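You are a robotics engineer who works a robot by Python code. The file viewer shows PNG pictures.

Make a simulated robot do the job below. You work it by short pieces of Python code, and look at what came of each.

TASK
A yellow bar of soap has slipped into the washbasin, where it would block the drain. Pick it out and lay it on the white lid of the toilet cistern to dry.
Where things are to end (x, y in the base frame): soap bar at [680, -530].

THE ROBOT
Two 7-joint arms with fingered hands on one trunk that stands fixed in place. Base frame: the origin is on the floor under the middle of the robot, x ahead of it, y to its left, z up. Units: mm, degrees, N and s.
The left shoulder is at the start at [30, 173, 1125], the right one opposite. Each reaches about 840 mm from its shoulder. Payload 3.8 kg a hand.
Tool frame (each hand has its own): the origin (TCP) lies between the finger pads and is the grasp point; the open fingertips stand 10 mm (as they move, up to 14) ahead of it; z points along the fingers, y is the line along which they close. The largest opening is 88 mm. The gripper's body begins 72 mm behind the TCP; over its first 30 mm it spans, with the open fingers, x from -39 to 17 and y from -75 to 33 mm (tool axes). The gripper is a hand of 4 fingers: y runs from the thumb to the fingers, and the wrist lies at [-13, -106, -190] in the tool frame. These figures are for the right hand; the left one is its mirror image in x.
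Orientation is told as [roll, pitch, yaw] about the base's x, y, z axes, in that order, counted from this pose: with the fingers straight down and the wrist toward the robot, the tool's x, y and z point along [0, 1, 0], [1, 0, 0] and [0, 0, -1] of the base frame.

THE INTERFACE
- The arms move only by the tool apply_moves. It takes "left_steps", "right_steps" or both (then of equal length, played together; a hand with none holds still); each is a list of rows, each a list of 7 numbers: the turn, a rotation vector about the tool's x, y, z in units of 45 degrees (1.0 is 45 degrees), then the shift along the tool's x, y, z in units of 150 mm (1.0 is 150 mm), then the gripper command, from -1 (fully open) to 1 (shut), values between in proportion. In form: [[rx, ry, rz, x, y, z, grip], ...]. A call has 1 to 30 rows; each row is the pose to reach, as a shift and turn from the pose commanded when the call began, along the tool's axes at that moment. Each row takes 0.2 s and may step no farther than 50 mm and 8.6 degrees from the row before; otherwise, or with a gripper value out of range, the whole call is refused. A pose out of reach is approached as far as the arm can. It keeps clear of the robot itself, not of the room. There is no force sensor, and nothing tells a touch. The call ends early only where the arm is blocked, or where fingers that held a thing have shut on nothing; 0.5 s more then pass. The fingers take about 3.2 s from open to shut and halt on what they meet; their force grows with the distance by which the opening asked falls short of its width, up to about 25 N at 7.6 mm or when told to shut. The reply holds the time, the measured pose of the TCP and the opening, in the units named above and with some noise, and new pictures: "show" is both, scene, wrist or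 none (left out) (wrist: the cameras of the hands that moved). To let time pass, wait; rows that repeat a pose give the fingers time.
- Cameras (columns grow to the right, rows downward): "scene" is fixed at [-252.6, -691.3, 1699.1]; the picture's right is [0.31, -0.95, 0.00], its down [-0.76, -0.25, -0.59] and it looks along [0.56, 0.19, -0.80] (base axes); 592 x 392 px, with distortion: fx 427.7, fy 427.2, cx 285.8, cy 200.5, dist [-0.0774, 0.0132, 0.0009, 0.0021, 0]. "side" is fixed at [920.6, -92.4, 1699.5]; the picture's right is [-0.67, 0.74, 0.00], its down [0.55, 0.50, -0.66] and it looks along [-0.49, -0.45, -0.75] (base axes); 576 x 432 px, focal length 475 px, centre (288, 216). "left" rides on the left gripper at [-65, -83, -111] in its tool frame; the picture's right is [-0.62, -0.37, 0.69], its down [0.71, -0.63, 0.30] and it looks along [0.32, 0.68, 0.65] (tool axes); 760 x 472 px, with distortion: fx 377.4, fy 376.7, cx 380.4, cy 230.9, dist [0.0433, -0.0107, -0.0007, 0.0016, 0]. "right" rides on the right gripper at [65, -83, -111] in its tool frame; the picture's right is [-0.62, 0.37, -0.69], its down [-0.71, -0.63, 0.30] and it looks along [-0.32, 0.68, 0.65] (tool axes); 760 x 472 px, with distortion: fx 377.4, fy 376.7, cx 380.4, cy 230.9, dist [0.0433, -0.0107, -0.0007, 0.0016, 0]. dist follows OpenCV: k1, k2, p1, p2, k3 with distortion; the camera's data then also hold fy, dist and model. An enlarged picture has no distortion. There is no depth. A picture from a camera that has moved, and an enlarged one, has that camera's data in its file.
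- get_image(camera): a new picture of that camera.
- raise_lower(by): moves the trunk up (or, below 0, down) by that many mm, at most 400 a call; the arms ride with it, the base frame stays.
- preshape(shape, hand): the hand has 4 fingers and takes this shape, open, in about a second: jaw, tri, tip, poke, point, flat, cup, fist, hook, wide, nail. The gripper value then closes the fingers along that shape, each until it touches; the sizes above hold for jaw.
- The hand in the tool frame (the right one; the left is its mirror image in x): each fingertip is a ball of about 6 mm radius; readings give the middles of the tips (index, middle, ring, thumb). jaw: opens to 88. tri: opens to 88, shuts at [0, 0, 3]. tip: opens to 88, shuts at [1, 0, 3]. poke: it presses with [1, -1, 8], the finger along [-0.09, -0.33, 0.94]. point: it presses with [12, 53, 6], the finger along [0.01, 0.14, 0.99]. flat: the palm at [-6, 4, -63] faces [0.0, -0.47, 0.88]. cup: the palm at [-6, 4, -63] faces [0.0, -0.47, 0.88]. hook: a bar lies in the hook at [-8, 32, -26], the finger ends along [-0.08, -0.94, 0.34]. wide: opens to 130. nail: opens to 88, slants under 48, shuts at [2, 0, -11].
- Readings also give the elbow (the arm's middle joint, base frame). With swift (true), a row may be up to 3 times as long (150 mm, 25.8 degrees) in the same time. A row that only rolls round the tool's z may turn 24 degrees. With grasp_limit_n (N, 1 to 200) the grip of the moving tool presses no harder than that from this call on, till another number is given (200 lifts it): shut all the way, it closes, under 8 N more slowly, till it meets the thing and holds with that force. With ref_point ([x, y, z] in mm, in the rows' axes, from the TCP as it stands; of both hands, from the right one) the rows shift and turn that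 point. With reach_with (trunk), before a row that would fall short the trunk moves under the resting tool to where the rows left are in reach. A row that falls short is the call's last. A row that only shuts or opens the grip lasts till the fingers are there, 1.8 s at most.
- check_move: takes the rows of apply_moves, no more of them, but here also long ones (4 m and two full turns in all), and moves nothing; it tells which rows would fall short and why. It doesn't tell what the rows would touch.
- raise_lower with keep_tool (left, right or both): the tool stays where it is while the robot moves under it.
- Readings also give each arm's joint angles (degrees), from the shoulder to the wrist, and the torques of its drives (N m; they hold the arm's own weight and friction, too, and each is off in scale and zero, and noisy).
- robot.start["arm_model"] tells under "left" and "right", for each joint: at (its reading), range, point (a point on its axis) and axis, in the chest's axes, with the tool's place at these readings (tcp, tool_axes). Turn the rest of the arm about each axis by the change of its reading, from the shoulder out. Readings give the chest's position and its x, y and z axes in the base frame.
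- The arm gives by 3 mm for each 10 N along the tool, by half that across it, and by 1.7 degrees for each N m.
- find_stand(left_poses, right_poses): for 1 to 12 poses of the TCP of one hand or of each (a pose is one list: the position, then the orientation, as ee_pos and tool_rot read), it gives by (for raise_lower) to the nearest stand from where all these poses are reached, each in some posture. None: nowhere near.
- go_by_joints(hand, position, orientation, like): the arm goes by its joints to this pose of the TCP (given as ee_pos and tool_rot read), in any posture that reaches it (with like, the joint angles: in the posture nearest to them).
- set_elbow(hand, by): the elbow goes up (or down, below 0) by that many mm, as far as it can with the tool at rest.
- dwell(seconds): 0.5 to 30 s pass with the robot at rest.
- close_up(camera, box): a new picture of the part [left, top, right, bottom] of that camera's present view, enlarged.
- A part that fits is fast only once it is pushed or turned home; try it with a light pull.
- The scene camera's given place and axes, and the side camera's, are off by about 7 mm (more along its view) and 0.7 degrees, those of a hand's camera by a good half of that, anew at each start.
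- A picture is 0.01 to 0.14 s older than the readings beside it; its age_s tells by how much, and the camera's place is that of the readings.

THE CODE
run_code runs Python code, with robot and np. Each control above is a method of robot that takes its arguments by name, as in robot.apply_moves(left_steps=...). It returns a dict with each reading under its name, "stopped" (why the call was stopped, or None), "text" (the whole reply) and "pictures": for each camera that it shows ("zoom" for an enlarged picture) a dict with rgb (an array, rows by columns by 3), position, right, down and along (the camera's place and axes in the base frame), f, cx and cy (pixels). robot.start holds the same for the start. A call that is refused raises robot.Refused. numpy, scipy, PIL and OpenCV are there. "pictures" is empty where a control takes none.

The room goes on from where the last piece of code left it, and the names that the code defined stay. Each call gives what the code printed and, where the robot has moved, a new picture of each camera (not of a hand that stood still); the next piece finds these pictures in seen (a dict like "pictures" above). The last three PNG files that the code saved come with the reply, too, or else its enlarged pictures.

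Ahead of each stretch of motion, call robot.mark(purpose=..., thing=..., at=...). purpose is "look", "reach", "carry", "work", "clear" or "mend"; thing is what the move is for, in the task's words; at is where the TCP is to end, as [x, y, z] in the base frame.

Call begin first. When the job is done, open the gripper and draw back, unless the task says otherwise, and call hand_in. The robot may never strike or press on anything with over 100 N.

Request:
begin()

```text
The code runs in /workdir/runs/start0.
time: 0.0
left_ee_pos: [426.0, -53.3, 988.0]
left_tool_rot: [0.0, 0.0, 0.0]
left_width: 87.6
left_shape: jaw
left_fingertips: [[-5.2, 49.0, 2.0], [8.7, 49.5, 3.0], [23.5, 49.5, -0.3], [-0.2, -50.2, 1.5]]
left_joint angles: [-55.4, 38.3, -21.9, 121.8, 95.7, -23.5, -66.8]
left_joint torques: [-2.13, -10.23, 0.05, -4.33, -0.13, 0.0, -0.03]
left_elbow: [168.8, 85.1, 1403.1]
right_ee_pos: [334.3, -414.7, 1074.4]
right_tool_rot: [0.0, -0.1, 0.1]
right_width: 87.3
right_shape: jaw
right_fingertips: [[5.1, 49.1, 2.4], [-9.6, 50.3, 3.4], [-23.4, 49.4, 0.3], [0.9, -49.6, 1.1]]
right_joint angles: [129.4, 39.6, 114.2, 124.9, -61.7, 41.1, 7.4]
right_joint torques: [-0.67, -7.43, 3.7, -4.66, 0.05, -0.57, 0.02]
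right_elbow: [-66.5, -419.8, 1309.2]
trunk travel left (down, up): [-132.0, 458.0]
chest position: [0.9, -0.2, 1124.5]
chest axes: [[1.0, 0.0, -0.0002], [0.0, 1.0, 0.0002], [0.0002, -0.0002, 1.0]]
at 0 s; pictures: scene, right, left, side
```

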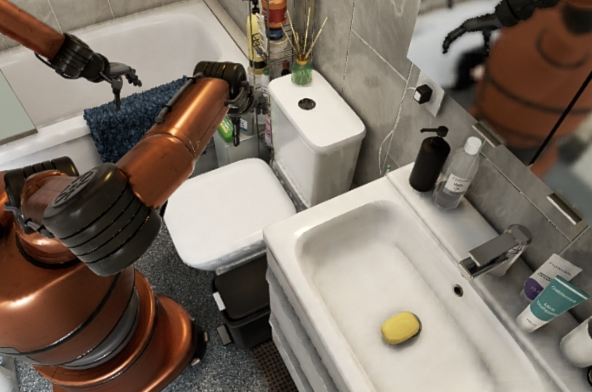

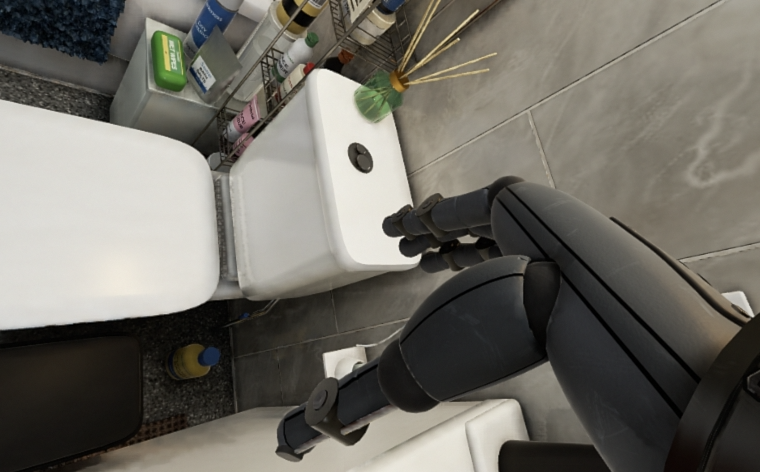

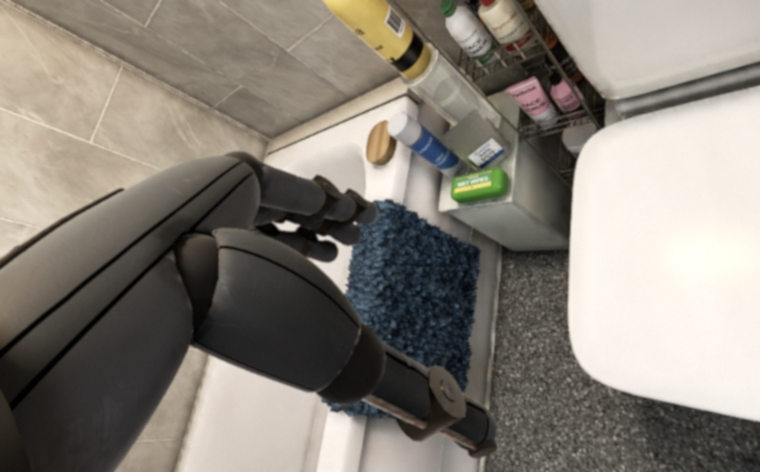

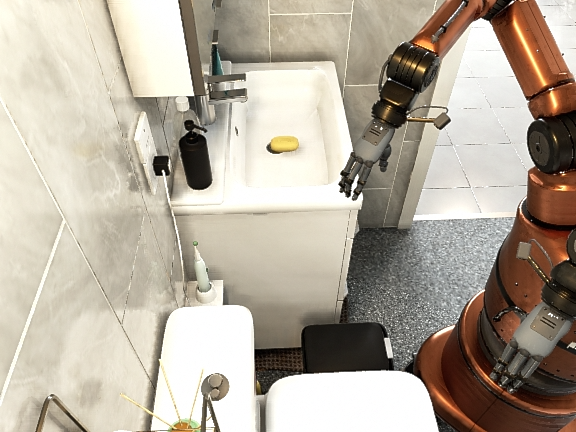

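```python
from PIL import Image
import cv2
print(robot.start.keys())
for k,p in robot.start['pictures'].items():
    print(k,{a:b for a,b in p.items() if a!='rgb'})
print(robot.start['arm_model'])
z1=robot.close_up(camera='scene',box=[360,295,450,360])['pictures']['zoom']
z2=robot.close_up(camera='side',box=[240,110,330,177])['pictures']['zoom']
for z in (z1,z2): print({a:b for a,b in z.items() if a!='rgb'},z['rgb'].shape)
Image.fromarray(z1['rgb']).save('z1.png');Image.fromarray(z2['rgb']).save('z2.png')
```

```text
dict_keys(['stopped', 'text', 'time', 'left_ee_pos', 'left_tool_rot', 'left_width', 'left_shape', 'left_fingertips', 'left_joint angles', 'left_joint torques', 'left_elbow', 'right_ee_pos', 'right_tool_rot', 'right_width', 'right_shape', 'right_fingertips', 'right_joint angles', 'right_joint torques', 'right_elbow', 'trunk travel left (down, up)', 'chest position', 'chest axes', 'pictures', 'arm_model'])
scene {'position': array([-252.6, -691.3, 1699.1]), 'right': array([ 0.312 , -0.9501,  0.    ]), 'down': array([-0.7647, -0.2511, -0.5935]), 'along': array([ 0.5639,  0.1852, -0.8048]), 'f': 427.7, 'cx': 285.8, 'cy': 200.5, 'fy': 427.2, 'dist': array([-0.0774,  0.0132,  0.0009,  0.0021,  0.    ]), 'model': 'radial', 'age_s': 0.036}
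right {'position': array([ 251.9, -348. , 1186.4]), 'right': array([ 0.369 , -0.6206,  0.692 ]), 'down': array([-0.6295, -0.7146, -0.3052]), 'along': array([ 0.6838, -0.3229, -0.6544]), 'f': 377.4, 'cx': 380.4, 'cy': 230.9, 'fy': 376.7, 'dist': array([ 0.0433, -0.0107, -0.0007,  0.0016,  0.    ]), 'model': 'radial', 'age_s': 0.032}
left {'position': array([ 343.2, -118.2, 1099.2]), 'right': array([-0.3693, -0.6198, -0.6925]), 'down': array([-0.6296,  0.7149, -0.3041]), 'along': array([ 0.6835,  0.3237, -0.6542]), 'f': 377.4, 'cx': 380.4, 'cy': 230.9, 'fy': 376.7, 'dist': array([ 0.0433, -0.0107, -0.0007,  0.0016,  0.    ]), 'model': 'radial', 'age_s': 0.037}
side {'position': array([ 920.6,  -92.4, 1699.5]), 'right': array([-0.6711,  0.7413,  0.    ]), 'down': array([ 0.5539,  0.5014, -0.6647]), 'along': array([-0.4927, -0.4461, -0.7471]), 'f': 475.2, 'cx': 288.0, 'cy': 216.0, 'age_s': 0.039}
{'left': {'at': [-55.45, 38.28, -21.88, 121.82, 95.68, -23.53, -66.83], 'range': [[-129.0, 129.0], [-84.0, 118.0], [-147.0, 147.0], [2.0, 147.0], [-164.0, 164.0], [-115.0, 115.0], [-172.0, 172.0]], 'point': [[29.8, 119.4, -148.3], [29.8, 173.6, 0.2], [63.8, 153.3, 88.5], [168.6, 86.0, 280.0], [233.3, 34.2, 221.2], [319.7, -40.1, 53.9], [361.9, -40.1, -2.0]], 'axis': [[-0.0001, 0.3431, 0.9393], [0.8237, 0.5327, -0.1944], [-0.3512, 0.21, -0.9125], [0.5983, 0.7999, -0.0462], [-0.4268, 0.367, 0.8265], [-0.734, 0.3934, -0.5537], [-0.6022, 0.0, 0.7983]], 'slides': [False, False, False, False, False, False, False], 'tcp': [425.7, -52.7, -135.8], 'tool_axes': [[-0.0001, 1.0, -0.0001], [1.0, 0.0001, 0.0005], [0.0005, -0.0001, -1.0]]}, 'right': {'at': [129.38, 39.65, 114.2, 124.87, -61.73, 41.1, 7.37], 'range': [[-129.0, 129.0], [-84.0, 118.0], [-147.0, 147.0], [2.0, 147.0], [-164.0, 164.0],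 [-115.0, 115.0], [-172.0, 172.0]], 'point': [[29.8, -119.1, -148.3], [29.8, -173.3, 0.3], [-9.3, -243.6, 53.9], [-68.6, -422.1, 183.6], [30.8, -443.4, 182.5], [227.9, -426.4, 140.2], [270.1, -426.4, 84.3]], 'axis': [[0.0001, 0.3427, -0.9394], [0.773, -0.596, -0.2173], [-0.4049, -0.7272, 0.5542], [0.1285, 0.5549, 0.822], [0.9743, 0.0842, -0.2092], [-0.1023, 0.9917, -0.0772], [0.602, -0.0001, -0.7985]], 'slides': [False, False, False, False, False, False, False], 'tcp': [333.9, -413.8, -49.6], 'tool_axes': [[0.0, 1.0, 0.0], [1.0, 0.0, 0.0002], [0.0002, 0.0, -1.0]]}}
{'position': array([-252.6, -691.3, 1699.1]), 'right': array([ 0.312 , -0.9501,  0.    ]), 'down': array([-0.7647, -0.2511, -0.5935]), 'along': array([ 0.5639,  0.1852, -0.8048]), 'f': 2480.9, 'cx': -405.1, 'cy': -551.6, 'age_s': 0.036} (393, 592, 3)
{'position': array([ 920.6,  -92.4, 1699.5]), 'right': array([-0.6711,  0.7413,  0.    ]), 'down': array([ 0.5539,  0.5014, -0.6647]), 'along': array([-0.4927, -0.4461, -0.7471]), 'f': 3041.4, 'cx': 307.2, 'cy': 680.0, 'age_s': 0.039} (432, 576, 3)
at 0 s; pictures: z1.png, z2.png
```

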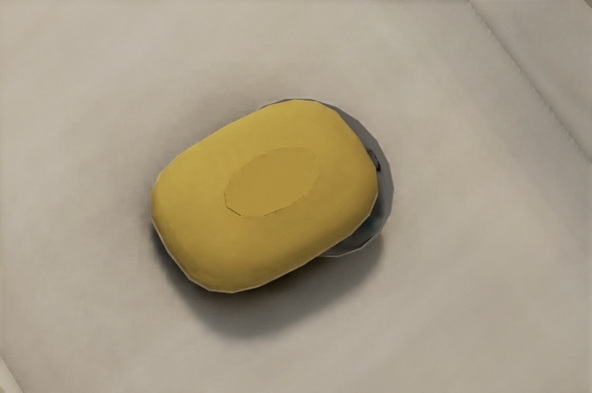

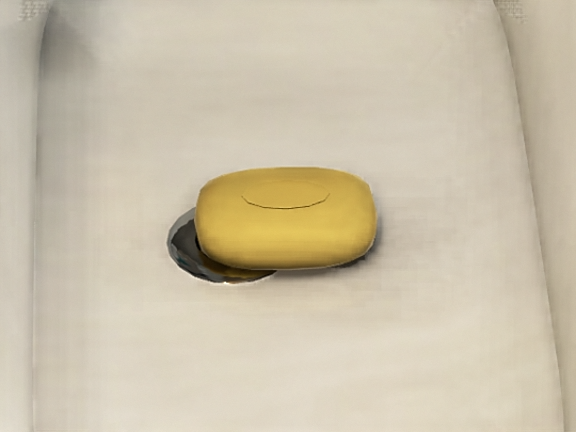

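```python
def ray(p,uv):
    u,v=uv
    fy=p.get('fy',p['f'])
    if 'dist' in p:
        K=np.array([[p['f'],0,p['cx']],[0,fy,p['cy']],[0,0,1.]])
        x,y=cv2.undistortPoints(np.array([[[u,v]]],float),K,np.array(p['dist'],float))[0,0]
    else:
        x=(u-p['cx'])/p['f'];y=(v-p['cy'])/fy
    d=np.array(p['along'])+x*np.array(p['right'])+y*np.array(p['down'])
    return np.array(p['position'],float),d/np.linalg.norm(d)
def tri(*obs):
    A=np.zeros((3,3));b=np.zeros(3);rs=[ray(p,uv) for p,uv in obs]
    for o,d in rs:
        M=np.eye(3)-np.outer(d,d);A+=M;b+=M@o
    X=np.linalg.solve(A,b)
    return X.round(1),[round(float(np.linalg.norm(np.cross(X-o,d))),1) for o,d in rs]
def onz(p,uv,z):
    o,d=ray(p,uv);return (o+d*(z-o[2])/d[2]).round(1)
def proj(p,X):
    X=np.atleast_2d(np.array(X,float))-p['position']
    c=np.stack([X@p['right'],X@p['down'],X@p['along']],1)
    K=np.array([[p['f'],0,p['cx']],[0,p.get('fy',p['f']),p['cy']],[0,0,1.]])
    return cv2.projectPoints(c,np.zeros(3),np.zeros(3),K,np.array(p.get('dist',np.zeros(5)),float))[0][:,0,:]
P=robot.start['pictures']
print('soap top centre',tri((z1,(271,181)),(z2,(285,195))))
print('oval ends',tri((z1,(226,204)),(z2,(329,195))),tri((z1,(317,157)),(z2,(242,195))))
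z3=robot.close_up(camera='scene',box=[240,50,400,170])['pictures']['zoom']
z4=robot.close_up(camera='side',box=[120,290,309,432])['pictures']['zoom']
z5=robot.close_up(camera='right',box=[230,50,590,290])['pictures']['zoom']
for i,z in ((3,z3),(4,z4),(5,z5)): Image.fromarray(z['rgb']).save(f'z{i}.png')
```

```text
soap top centre (array([ 127.9, -824.1,  817.3]), [0.3, 0.3])
oval ends (array([ 114.3, -809.8,  817.1]), [0.6, 0.6]) (array([ 141.6, -838.2,  818. ]), [0.6, 0.6])
at 0 s; pictures: z3.png, z4.png, z5.png
```

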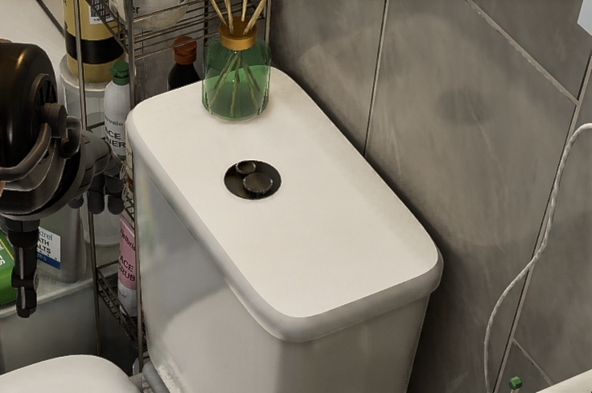

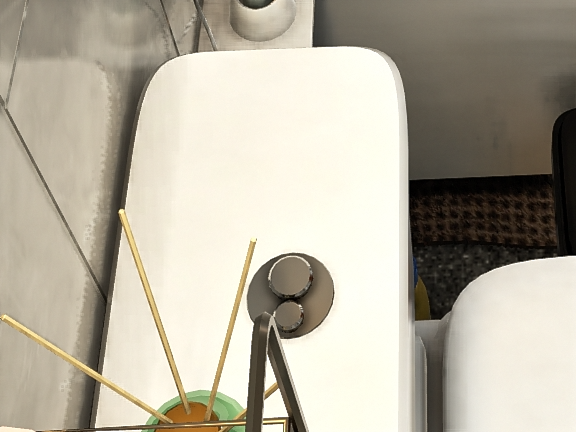

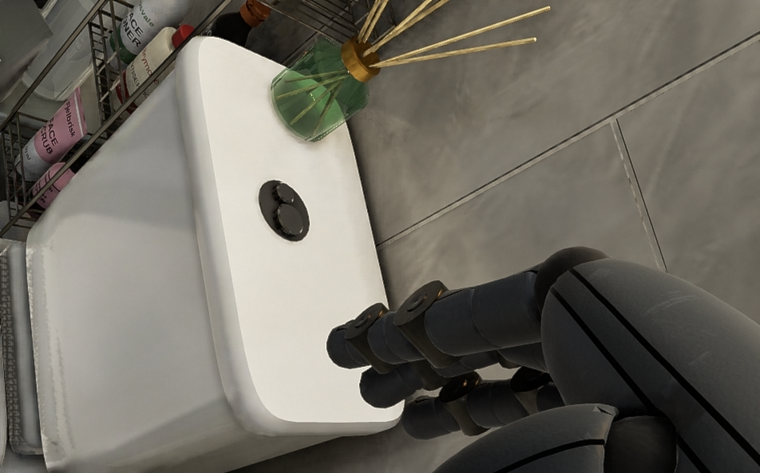

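```python
print('plate',tri((z3,(252.5,180)),(z4,(290.5,295)),(z5,(284,211))))
print('plate2',tri((z3,(252.5,180)),(z4,(290.5,295))))
print('big btn',tri((z3,(257.5,182)),(z4,(290,274)),(z5,(291,219))))
zl=tri((z3,(252.5,180)),(z4,(290.5,295)),(z5,(284,211)))[0][2]
for uv in [(130,115),(275,307),(300,317),(425,270),(437,250),(280,72)]: print(uv,onz(z3,uv,zl))
for uv in [(150,75),(190,54),(355,46),(398,80),(408,300),(110,300)]: print(uv,onz(z4,uv,zl))
print(proj(z3,[680,-530,zl]),proj(z4,[680,-530,zl]),proj(z5,[680,-530,zl]))
z6=robot.close_up(camera='scene',box=[250,110,592,392])['pictures']['zoom']
z7=robot.close_up(camera='side',box=[100,0,400,225])['pictures']['zoom']
z8=robot.close_up(camera='scene',box=[380,0,592,230])['pictures']['zoom']
for i,z in ((6,z6),(7,z7),(8,z8)): 
    im=Image.fromarray(z['rgb']);print(im.size);im.resize((im.width*2,im.height*2),Image.LANCZOS).save(f'z{i}.png')
```

```text
plate (array([ 744.8, -437.3,  800.6]), [9.3, 2.0, 9.8])
plate2 (array([ 747.7, -433.3,  808.8]), [1.5, 1.5])
big btn (array([ 737. , -444.7,  807. ]), [9.1, 2.3, 9.5])
(130, 115) [ 811.6 -283.   800.6]
(275, 307) [ 598.  -497.7  800.6]
(300, 317) [ 593.1 -522.4  800.6]
(425, 270) [ 686.5 -616.3  800.6]
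(437, 250) [ 715.9 -621.4  800.6]
(280, 72) [ 927.  -409.1  800.6]
(150, 75) [ 707.4 -628.1  800.6]
(190, 54) [ 677.8 -620.4  800.6]
(355, 46) [ 594.6 -538.2  800.6]
(398, 80) [ 593.3 -496.1  800.6]
(408, 300) [ 699.2 -380.8  800.6]
(110, 300) [ 825.  -519.7  800.6]
[[332.51582326 254.10128116]] [[272.53300359 134.12927609]] [[328.38645862 328.43582504]]
(592, 393)
(576, 432)
(592, 393)
at 0 s; pictures: z6.png, z7.png, z8.png
```

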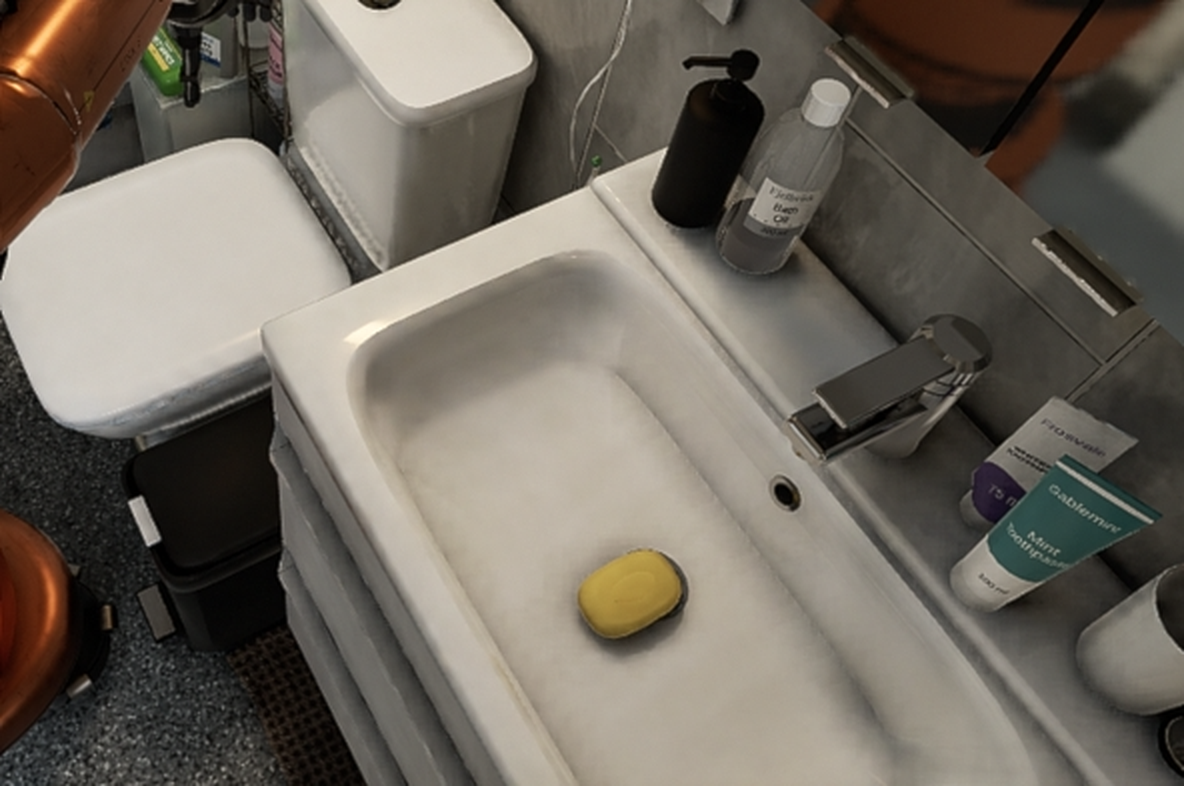

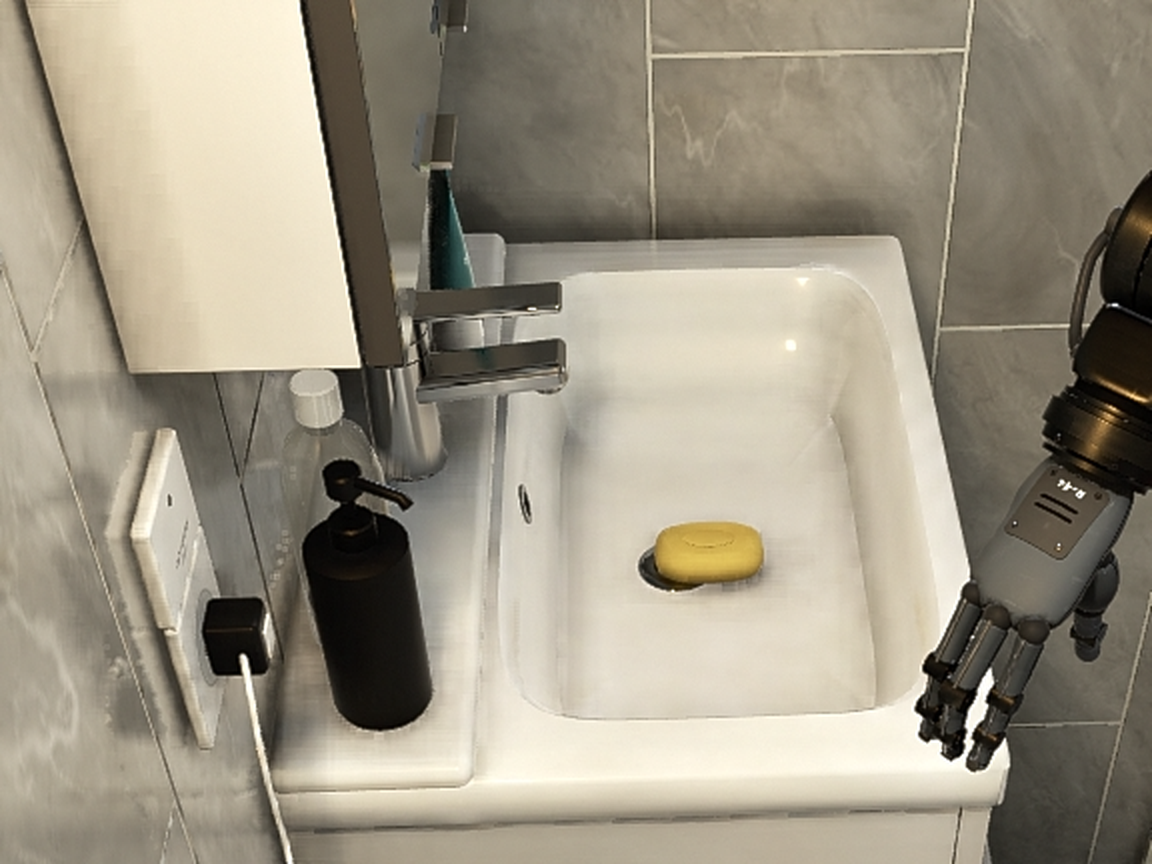

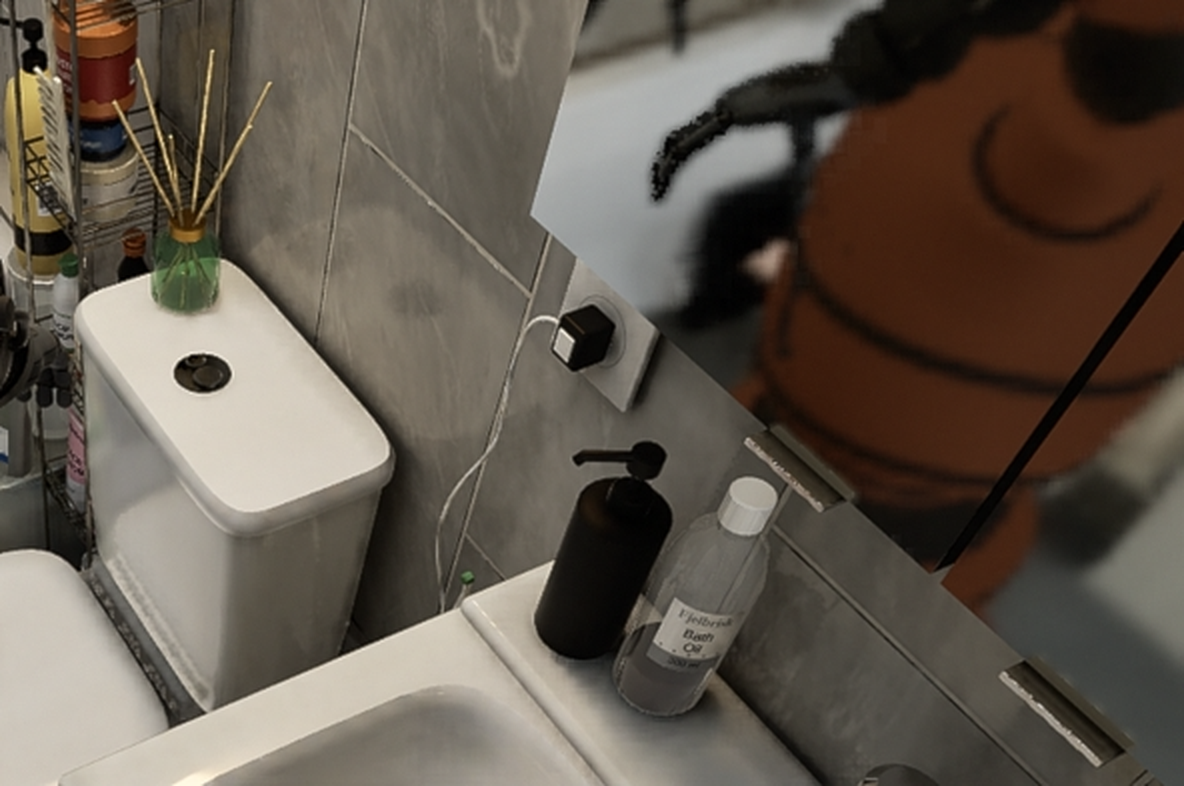

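```python
h=lambda u,v:(u/2,v/2)
pts={}
pts['spout tip near']=tri((z6,h(789,420)),(z7,h(560,364)))
pts['spout tip far']=tri((z6,h(822,455)),(z7,h(560,339)))
pts['lever near']=tri((z6,h(815,388)),(z7,h(560,304)))
pts['lever far']=tri((z6,h(845,424)),(z7,h(560,282)))
pts['basin corner']=tri((z6,h(264,328)),(z7,h(1003,765)))
pts['ledge corner']=tri((z6,h(592,181)),(z7,h(468,775)))
pts['overflow']=tri((z6,h(785,492)),(z7,h(524,502)))
pts['pump top']=tri((z6,h(743,60)),(z7,h(342,470)))
pts['pump nozzle']=tri((z6,h(686,64)),(z7,h(408,503)))
pts['oil cap']=tri((z6,h(830,92)),(z7,h(314,381)))
pts['cab corner']=tri((z8,h(531,213)),(z7,h(398,366)))
pts['plug']=tri((z8,h(565,345)),(z7,h(270,635)))
for k,v in pts.items(): print(k,v)
c1=robot.close_up(camera='side',box=[320,140,410,207])['pictures']['zoom']
c2=robot.close_up(camera='side',box=[470,335,560,402])['pictures']['zoom']
c3=robot.close_up(camera='scene',box=[80,55,170,120])['pictures']['zoom']
from scipy.spatial.transform import Rotation as Rot
R0=np.array([[0,1,0],[1,0,0],[0,0,-1.]]).T
def Rm(rpy): return Rot.from_euler('xyz',rpy,degrees=True).as_matrix()@R0
def rpy(R): return Rot.from_matrix(R@R0.T).as_euler('xyz',degrees=True)
def tips(r,hand): return np.array(r[hand+'_ee_pos'])+np.array(r[hand+'_fingertips'])@Rm(r[hand+'_tool_rot']).T
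def draw(p,X,name,s=2,col=(255,0,0)):
    im=cv2.resize(p['rgb'],None,fx=s,fy=s,interpolation=cv2.INTER_CUBIC)
    for u,v in proj(p,X): cv2.circle(im,(int(u*s),int(v*s)),3,col,-1)
    Image.fromarray(im).save(name)
draw(c1,tips(robot.start,'right'),'c1.png');draw(c2,tips(robot.start,'left'),'c2.png');draw(c3,tips(robot.start,'left'),'c3.png')
```

```text
spout tip near (array([ 209.6, -884.8,  984.5]), [0.3, 0.3])
spout tip far (array([ 188.3, -907.7,  984.3]), [1.3, 1.3])
lever near (array([ 207.8, -884.7, 1031.4]), [2.4, 2.4])
lever far (array([ 187.3, -905.8, 1029.7]), [2.4, 2.4])
basin corner (array([ 226.3, -483.9,  884.6]), [2.5, 2.5])
ledge corner (array([ 461.8, -716.1,  896.8]), [0.9, 0.9])
overflow (array([ 224.3, -920.5,  857.6]), [1.2, 1.2])
pump top (array([ 455.5, -798.7, 1079.4]), [1.9, 1.9])
pump nozzle (array([ 445. , -757.8, 1072.2]), [2.3, 2.3])
oil cap (array([ 423.5, -859.5, 1093.9]), [3.1, 3.1])
cab corner (array([ 486.2, -690.8, 1211.3]), [2.2, 2.2])
plug (array([ 560.1, -735.6, 1066.7]), [3.1, 3.1])
at 0 s; pictures: c1.png, c2.png, c3.png
```

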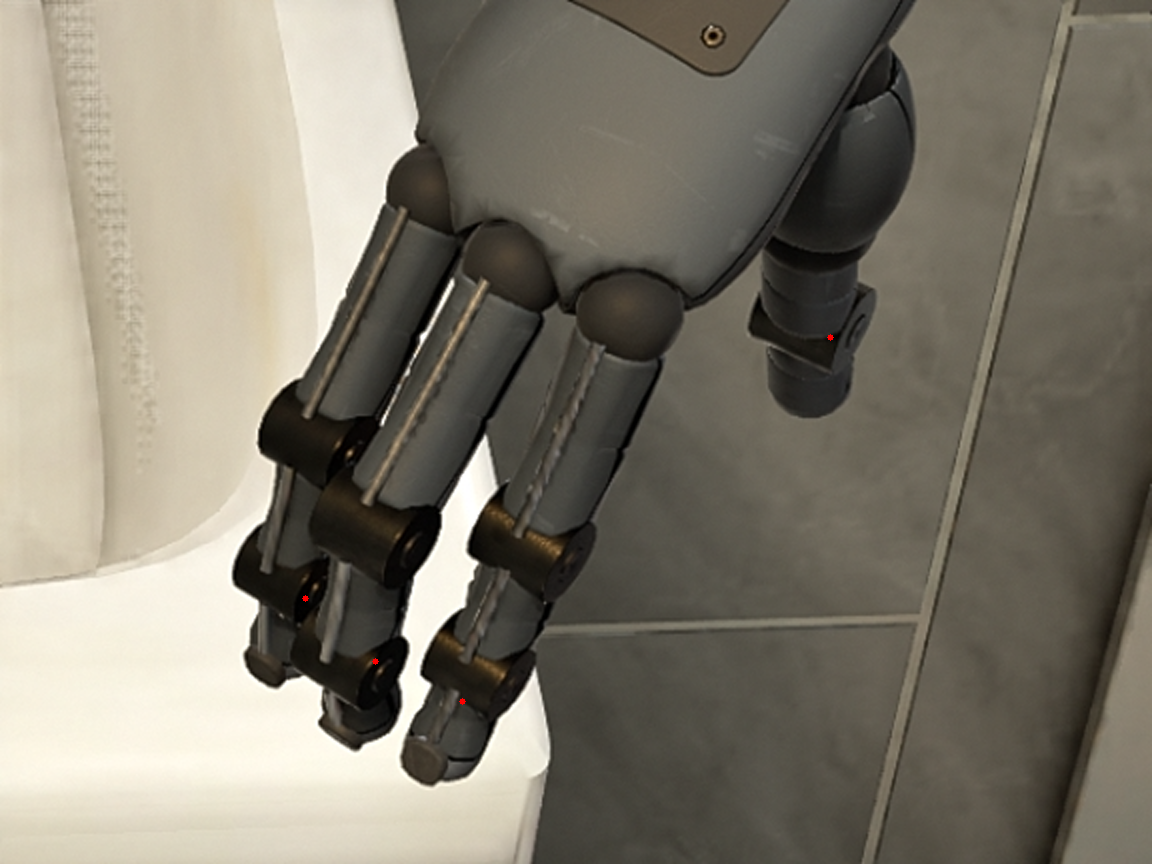

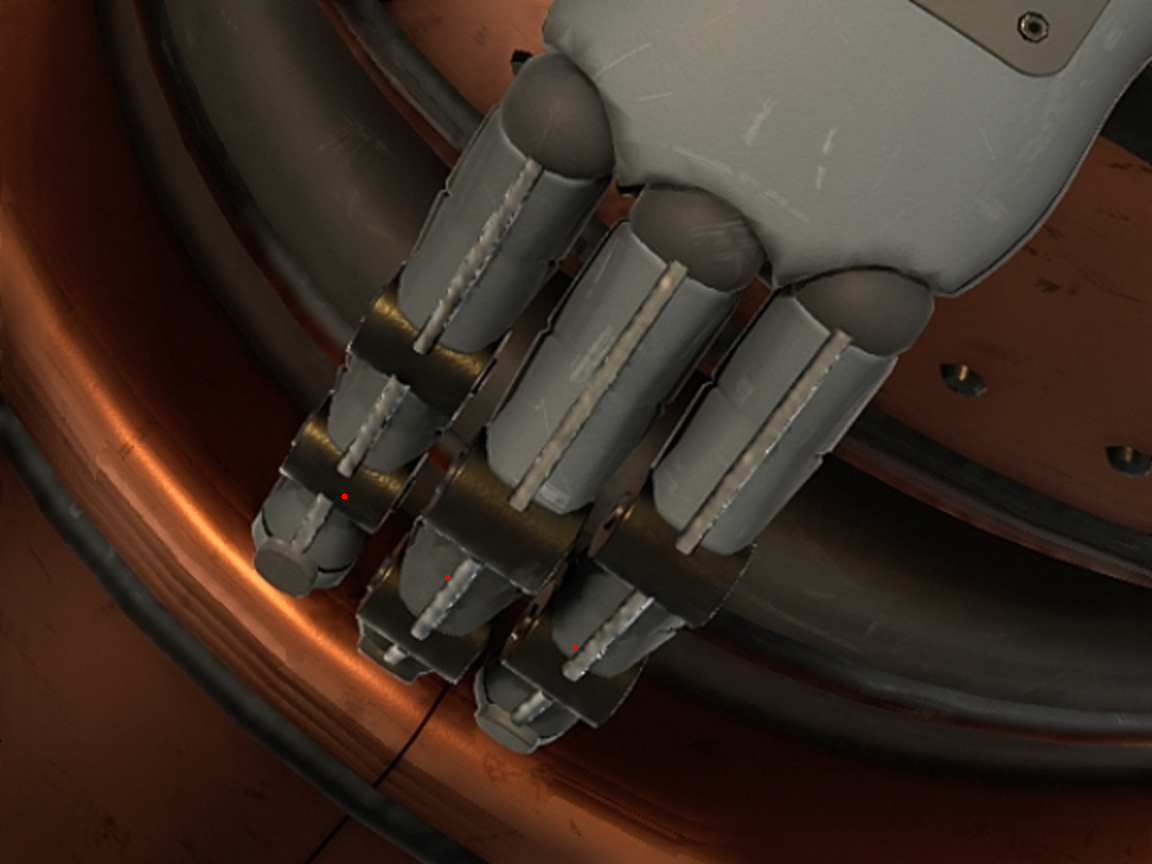

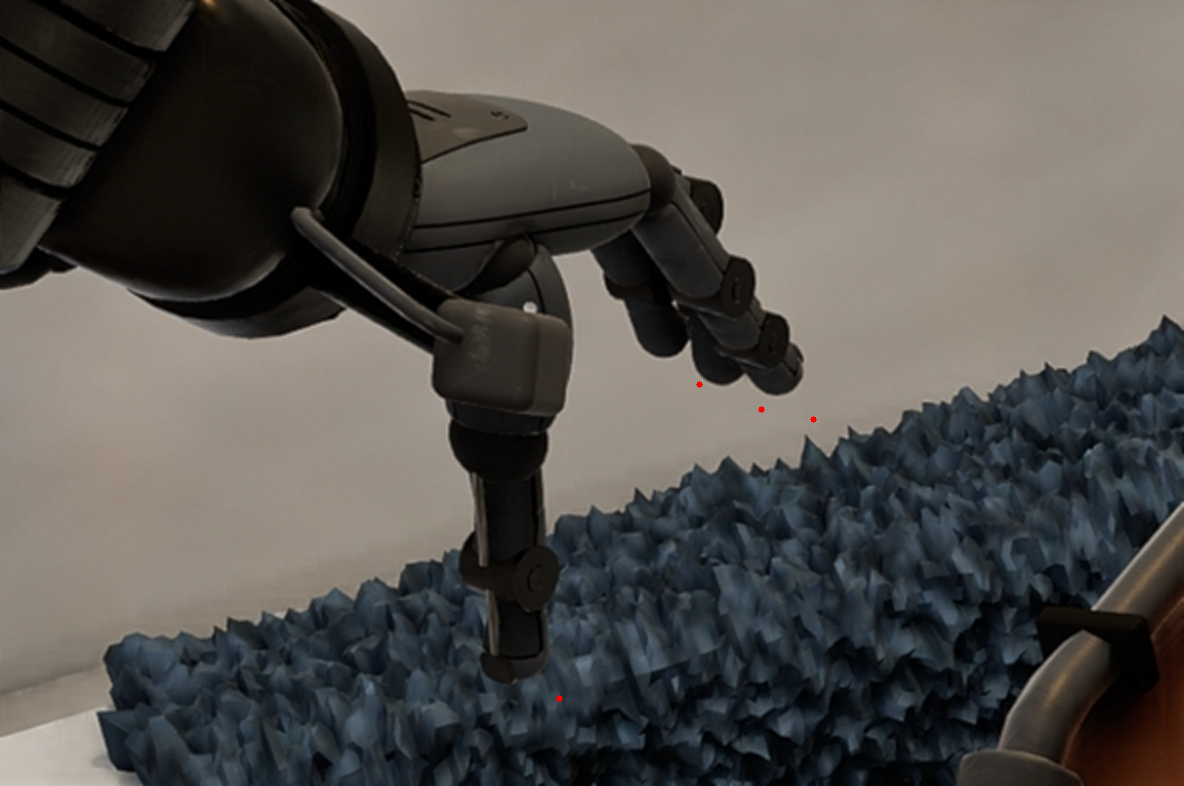

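```python
c4=robot.close_up(camera='right',box=[360,190,500,277])['pictures']['zoom']
c5=robot.close_up(camera='right',box=[250,385,390,472])['pictures']['zoom']
c6=robot.close_up(camera='right',box=[300,20,560,182])['pictures']['zoom']
draw(c4,tips(robot.start,'right'),'c4.png',s=1);draw(c5,tips(robot.start,'right'),'c5.png',s=1);draw(c6,[[747.7,-433.3,808.8]],'c6.png',s=2)
```

```text
at 0 s; pictures: c4.png, c5.png, c6.png
```

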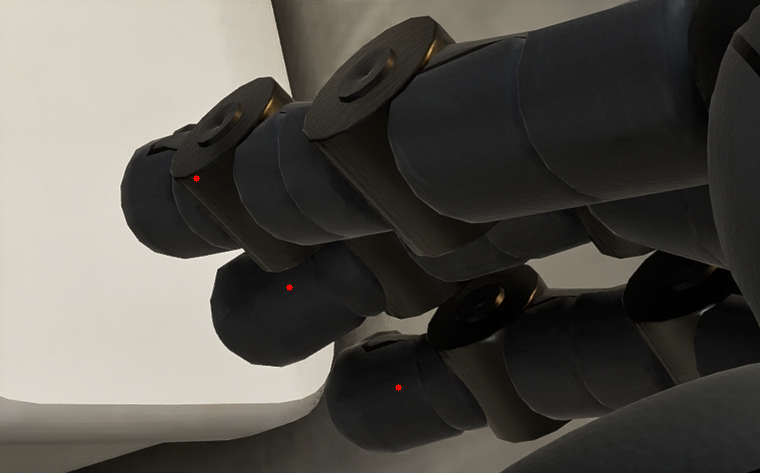

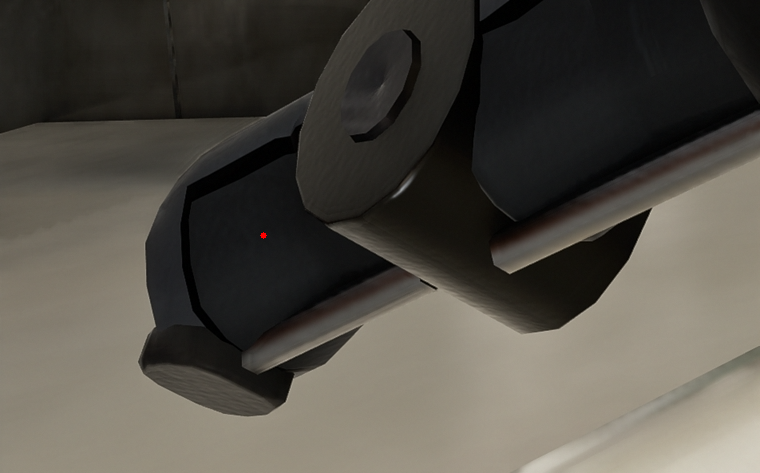

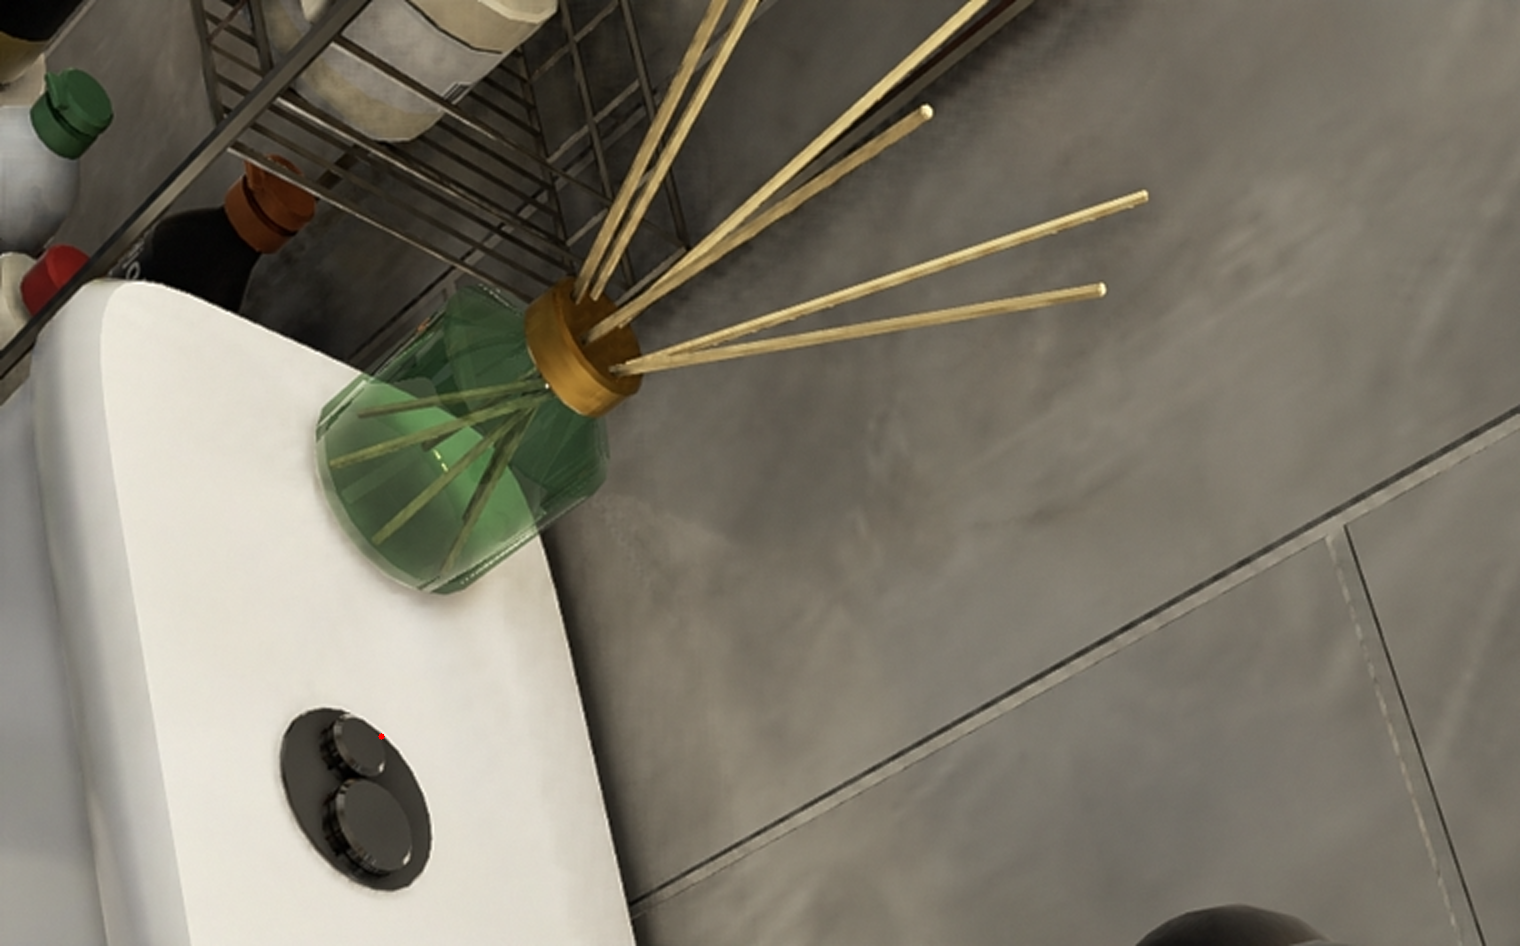

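```python
from scipy.optimize import least_squares
def corr(p,e):
    q=dict(p);C=np.stack([p['right'],p['down'],p['along']],1)
    C2=C@Rot.from_rotvec(np.radians(e[3:])).as_matrix()
    q['position']=np.array(p['position'])+C@e[:3];q['right'],q['down'],q['along']=C2.T
    return q
TR=tips(robot.start,'right');TL=tips(robot.start,'left')
known=[('side',c1,h(447,745),TR[0]),('side',c1,h(362,705),TR[1]),('side',c1,h(288,645),TR[2]),('side',c1,h(809,378),TR[3]),
('side',c2,h(307,540),TL[0]),('side',c2,h(412,620),TL[1]),('side',c2,h(530,692),TL[2]),
('scene',c3,h(775,367),TL[0]),('scene',c3,h(718,357),TL[1]),('scene',c3,h(660,329),TL[2]),('scene',c3,h(516,648),TL[3]),
('right',c4,(181,198),TR[0]),('right',c4,(270,306),TR[1]),('right',c4,(384,395),TR[2]),('right',c5,(252,258),TR[3])]
free={
'soap':[('scene',z1,(271,181)),('side',z2,(285,195))],
'ov1':[('scene',z1,(226,204)),('side',z2,(329,195))],
'ov2':[('scene',z1,(317,157)),('side',z2,(242,195))],
'plate':[('scene',z3,(252.5,180)),('side',z4,(290.5,295)),('right',c6,h(356,799))],
'btn':[('scene',z3,(257.5,182)),('side',z4,(290,274)),('right',c6,h(374,826))],
'btn2':[('scene',z3,(246,166)),('side',z4,(288.5,316)),('right',c6,h(359,745))],
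'overflow':[('scene',z6,h(785,492)),('side',z7,h(524,502))],
'pump':[('scene',z6,h(743,60)),('side',z7,h(342,470))],
'oil':[('scene',z6,h(830,92)),('side',z7,h(314,381))],
'spout1':[('scene',z6,h(789,420)),('side',z7,h(560,364))],
'lever1':[('scene',z6,h(815,388)),('side',z7,h(560,304))],
'lever2':[('scene',z6,h(845,424)),('side',z7,h(560,282))],
'cab':[('scene',z8,h(531,213)),('side',z7,h(398,366))],
'bcorner':[('scene',z6,h(264,328)),('side',z7,h(1003,765))],
}
cams=['scene','side','right']
def BA(known,free):
    names=list(free);X0=[tri(*[(p,uv) for c,p,uv in free[n]])[0] for n in names]
    def res(x):
        E={c:x[6*i:6*i+6] for i,c in enumerate(cams)};r=[]
        for c in cams:
            s=0.55 if c=='right' else 1
            r+=list(E[c]/(s*np.array([4,4,7,.45,.45,.45])))
        def rr(c,p,uv,X,sig):
            q=corr(p,E[c]);o,d=ray(q,uv);w=np.cross(X-o,d);return list(w/sig)
        for c,p,uv,X in known: r+=rr(c,p,uv,X,1.2 if c!='right' else 0.8)
        for i,n in enumerate(names):
            for c,p,uv in free[n]: r+=rr(c,p,uv,x[18+3*i:21+3*i],2.5 if n in('bcorner','cab','spout1','lever1','lever2') else 0.7)
        return np.array(r)
    s=least_squares(res,np.r_[np.zeros(18),np.ravel(X0)])
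    cov=np.linalg.inv(s.jac.T@s.jac);sd=np.sqrt(np.diag(cov))
    E={c:s.x[6*i:6*i+6] for i,c in enumerate(cams)}
    XX={n:s.x[18+3*i:21+3*i] for i,n in enumerate(names)}
    print('cost',s.cost,{c:E[c].round(2) for c in cams})
    for i,n in enumerate(names): print(n,XX[n].round(1),sd[18+3*i:21+3*i].round(1))
    return E,XX
E,XX=BA(known,free)
Z1=corr(z1,E['scene']);Z2=corr(z2,E['side'])
# soap silhouette
def mask(p):
    hsv=cv2.cvtColor(p['rgb'],cv2.COLOR_RGB2HSV)
    m=((hsv[...,0]>18)&(hsv[...,0]<35)&(hsv[...,1]>110)&(hsv[...,2]>70)).astype(np.uint8)
    cs,_=cv2.findContours(m,cv2.RETR_EXTERNAL,cv2.CHAIN_APPROX_NONE)
    return max(cs,key=cv2.contourArea)[:,0,:].astype(float)
th,ph=np.meshgrid(np.linspace(-np.pi/2,np.pi/2,41),np.linspace(-np.pi,np.pi,97))
sp=lambda v,e:np.sign(v)*np.abs(v)**e
def sq(x):
    Q=np.stack([x[3]*sp(np.cos(th),x[7])*sp(np.cos(ph),x[8]),x[4]*sp(np.cos(th),x[7])*sp(np.sin(ph),x[8]),x[5]*sp(np.sin(th),x[7])],-1).reshape(-1,3)
    return Q@Rot.from_euler('z',x[6],degrees=True).as_matrix().T+x[:3]
ang=np.linspace(0,2*np.pi,36,endpoint=False);D=np.stack([np.cos(ang),np.sin(ang)])
def fitsoap(views,x0):
    S=[(mask(p)@D).max(0)+.5 for p in views]
    def res(x):
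        Q=sq(x);return np.concatenate([((proj(p,Q)@D).max(0)-s)*np.linalg.norm(x[:3]-p['position'])/p['f'] for p,s in zip(views,S)])
    s=least_squares(res,x0,loss='soft_l1',f_scale=.5);print(s.x.round(2),np.std(s.fun));return s.x
xs=fitsoap([Z1,Z2],np.r_[XX['soap']-[0,0,14],42,28,14,-46,.6,.6])
```

```text
cost 7.441371319200582 {'scene': array([ 1.56,  0.49,  4.12, -0.55,  0.2 ,  0.17]), 'side': array([ 1.25, -3.59, -3.95,  0.15,  0.06, -0.15]), 'right': array([ 1.18, -1.12, -1.07,  0.13,  0.03,  0.05])}
soap [ 118.8 -829.2  818.9] [2.  1.9 2.7]
ov1 [ 105.3 -814.8  818.8] [1.9 1.9 2.7]
ov2 [ 132.4 -843.4  819.3] [2.  1.9 2.7]
plate [ 741.1 -441.1  796.6] [1.3 1.1 1.8]
btn [ 733.1 -448.6  802.5] [1.3 1.1 1.8]
btn2 [ 752.  -430.8  801.5] [1.3 1.1 1.8]
overflow [ 215.2 -926.1  857.8] [2.  2.1 2.6]
pump [ 446.4 -805.8 1077. ] [1.6 1.8 1.8]
oil [ 414.7 -866.1 1092.2] [1.7 2.  1.9]
spout1 [ 200.8 -889.7  985.9] [2.8 2.9 3.5]
lever1 [ 199.1 -889.5 1032.9] [2.8 2.9 3.3]
lever2 [ 178.8 -910.3 1031.5] [2.9 2.9 3.4]
cab [ 476.1 -698.6 1208.6] [2.9 2.7 2.6]
bcorner [ 216.7 -490.   883.9] [2.4 2.1 3.2]
code6:59: RuntimeWarning: divide by zero encountered in power
  sp=lambda v,e:np.sign(v)*np.abs(v)**e
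code6:59: RuntimeWarning: invalid value encountered in multiply
  sp=lambda v,e:np.sign(v)*np.abs(v)**e
[ 1.1877e+02 -8.2935e+02  8.0553e+02  4.1370e+01  2.6870e+01  1.4340e+01
 -4.5080e+01  6.0000e-01  6.7000e-01] 0.22619871399057978
at 0 s; pictures: none, as the robot has not moved
```

```python
def Rg(yaw,roll,pitch): return Rm([roll,pitch,yaw])
for roll,pitch in [(0,0),(15,-3),(15,-5),(18,-4),(20,-5)]:
    R=Rg(0,roll,pitch);wo=R@[-13,-106,-190]
    a=np.degrees(np.arctan2(-wo[1],-wo[0]));yaw=-28.8-a
    W=np.array([680,-530,815])+Rg(yaw,roll,pitch)@[-13,-106,-190]
    print(roll,pitch,'wrist off',wo.round(0),'yaw',round(yaw,1),'W',W.round(0),[round(np.linalg.norm(W-[30.7,-173.5,1125-d])) for d in (0,60,100,130)])
    print(robot.find_stand(right_poses=[[119,-829,811,roll,pitch,-135.5],[680,-530,815,roll,pitch,yaw],[680,-530,860,roll,pitch,yaw]])['text'])
```

```text
0 0 wrist off [-106.  -13.  190.] yaw -35.8 W [ 586. -479. 1005.] [645, 637, 634, 634]
by: None
15 -3 wrist off [-115.  -62.  174.] yaw -57.0 W [ 565. -467.  989.] [625, 615, 611, 610]
by: None
15 -5 wrist off [-121.  -62.  170.] yaw -55.8 W [ 561. -464.  985.] [621, 610, 606, 605]
by: None
18 -4 wrist off [-118.  -71.  169.] yaw -59.8 W [ 559. -464.  984.] [619, 608, 604, 603]
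by: None
20 -5 wrist off [-121.  -77.  164.] yaw -61.4 W [ 554. -461.  979.] [615, 604, 599, 598]
by: None
at 0 s; pictures: scene, side
```

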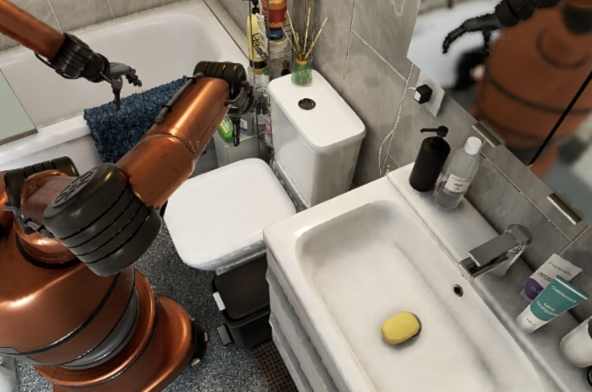

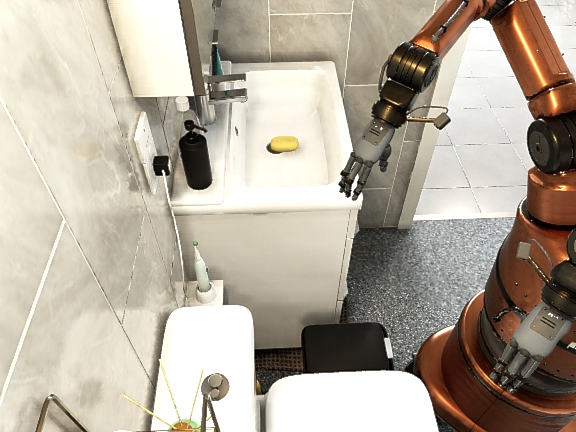

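```python
M=robot.start['arm_model']['right']
def FK(q,chest=np.array([0.9,-0.2,1124.5])):
    T=np.eye(4);P_=[]
    for i in range(7):
        p=np.array(M['point'][i]);a=np.array(M['axis'][i]);a/=np.linalg.norm(a)
        P_.append((T@np.r_[p,1])[:3]+chest)
        R=Rot.from_rotvec(a*np.radians(q[i]-M['at'][i])).as_matrix()
        A=np.eye(4);A[:3,:3]=R;A[:3,3]=p-R@p;T=T@A
    return (T@np.r_[M['tcp'],1])[:3]+chest,T[:3,:3]@np.array(M['tool_axes']).T,np.array(P_)
for e in (2,10,20,30,40,50,60,90,125):
    q=np.array(M['at']);q[3]=e;_,_,PP=FK(q);print(e,np.linalg.norm(PP[5]-PP[1]).round(1))
for pose in [[119,-829,811,0,0,-135.5],[119,-829,811,15,-3,-135.5],[119,-829,811,30,-3,-135.5],[119,-829,811,0,0,44.5],[680,-530,815,20,-5,-61],[680,-530,815,30,-5,-68],[680,-530,815,40,-5,-75],[680,-530,815,50,-5,-80],[680,-530,815,0,-20,-33],[680,-530,815,0,-30,-33],[680,-530,815,0,-40,-33]]:
    print(pose,robot.find_stand(right_poses=[pose])['text'])
```

```text
2 621.1
10 623.8
20 622.9
30 617.2
40 606.9
50 592.0
60 572.5
90 488.9
125 350.0
[119, -829, 811, 0, 0, -135.5] by: None
[119, -829, 811, 15, -3, -135.5] by: -100.0
[119, -829, 811, 30, -3, -135.5] by: -100.0
[119, -829, 811, 0, 0, 44.5] by: None
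[680, -530, 815, 20, -5, -61] by: None
[680, -530, 815, 30, -5, -68] by: -100.0
[680, -530, 815, 40, -5, -75] by: -100.0
[680, -530, 815, 50, -5, -80] by: -100.0
[680, -530, 815, 0, -20, -33] by: -100.0
[680, -530, 815, 0, -30, -33] by: -100.0
[680, -530, 815, 0, -40, -33] by: -100.0
at 0 s; pictures: scene, side
```

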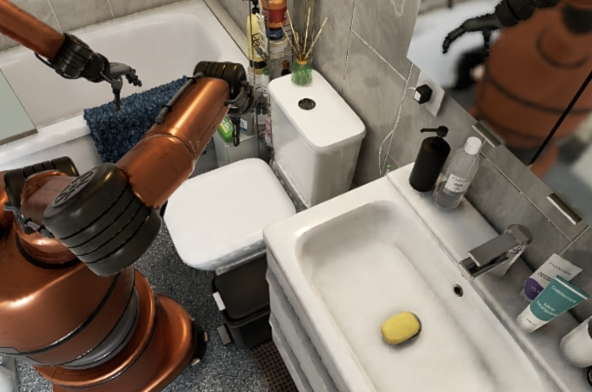

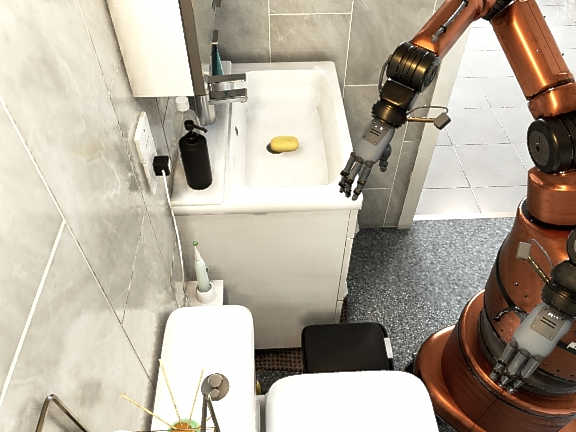

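```python
from scipy.spatial.transform import Slerp
cur_p=np.array([334.3,-414.7,1074.4]);cur_R=Rm([0,0,0])
def rows_for(poses,p0=None,R_0=None):
    p0=cur_p if p0 is None else p0;R_0=cur_R if R_0 is None else R_0
    return [[float(v) for v in np.r_[np.degrees(Rot.from_matrix(R_0.T@R).as_rotvec())/45,R_0.T@(np.array(p)-p0)/150,g]] for p,R,g in poses]
for roll,pitch,yaw in [(15,-3,-57),(18,-4,-60),(20,-5,-61),(25,-5,-65)]:
    print(roll,pitch,'PLACE',robot.check_move(right_steps=rows_for([([680,-530,815],Rm([roll,pitch,yaw]),-1)]))['text'])
    dz=110
    path=[([170,-700,960+dz],Rm([roll*.7,pitch,-95]),-1),([119,-829,900+dz],Rm([roll,pitch,-135]),-1),([119,-829,811+dz],Rm([roll,pitch,-135]),-1),([119,-800,940+dz],Rm([roll,pitch,-135]),-1),([400,-560,940+dz],Rm([roll,pitch,-90]),-1),([680,-530,860+dz],Rm([roll,pitch,yaw]),-1),([680,-530,812+dz],Rm([roll,pitch,yaw]),-1)]
    print(roll,pitch,'PATH',robot.check_move(right_steps=rows_for(path))['text'])
```

```text
15 -3 PLACE every row is in reach
right fingertips at the last pose, as now bent (base frame): [[711.0, -567.0, 818.0], [700.0, -576.0, 813.0], [688.0, -583.0, 813.0], [653.0, -487.0, 812.0]]
15 -3 PATH every row is in reach
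right fingertips at the last pose, as now bent (base frame): [[711.0, -567.0, 925.0], [700.0, -576.0, 920.0], [688.0, -583.0, 920.0], [653.0, -487.0, 919.0]]
18 -4 PLACE every row is in reach
right fingertips at the last pose, as now bent (base frame): [[709.0, -569.0, 819.0], [698.0, -577.0, 814.0], [686.0, -584.0, 812.0], [655.0, -486.0, 811.0]]
18 -4 PATH every row is in reach
right fingertips at the last pose, as now bent (base frame): [[709.0, -569.0, 926.0], [698.0, -577.0, 921.0], [686.0, -584.0, 919.0], [655.0, -486.0, 918.0]]
20 -5 PLACE every row is in reach
right fingertips at the last pose, as now bent (base frame): [[708.0, -569.0, 820.0], [698.0, -577.0, 814.0], [685.0, -584.0, 812.0], [656.0, -486.0, 811.0]]
20 -5 PATH every row is in reach
right fingertips at the last pose, as now bent (base frame): [[708.0, -569.0, 927.0], [698.0, -577.0, 921.0], [685.0, -584.0, 919.0], [656.0, -486.0, 918.0]]
25 -5 PLACE every row is in reach
right fingertips at the last pose, as now bent (base frame): [[705.0, -571.0, 820.0], [695.0, -578.0, 814.0], [682.0, -584.0, 811.0], [659.0, -484.0, 811.0]]
25 -5 PATH every row is in reach
right fingertips at the last pose, as now bent (base frame): [[705.0, -571.0, 927.0], [695.0, -578.0, 921.0], [682.0, -584.0, 918.0], [659.0, -484.0, 918.0]]
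at 0 s; pictures: scene, side
```

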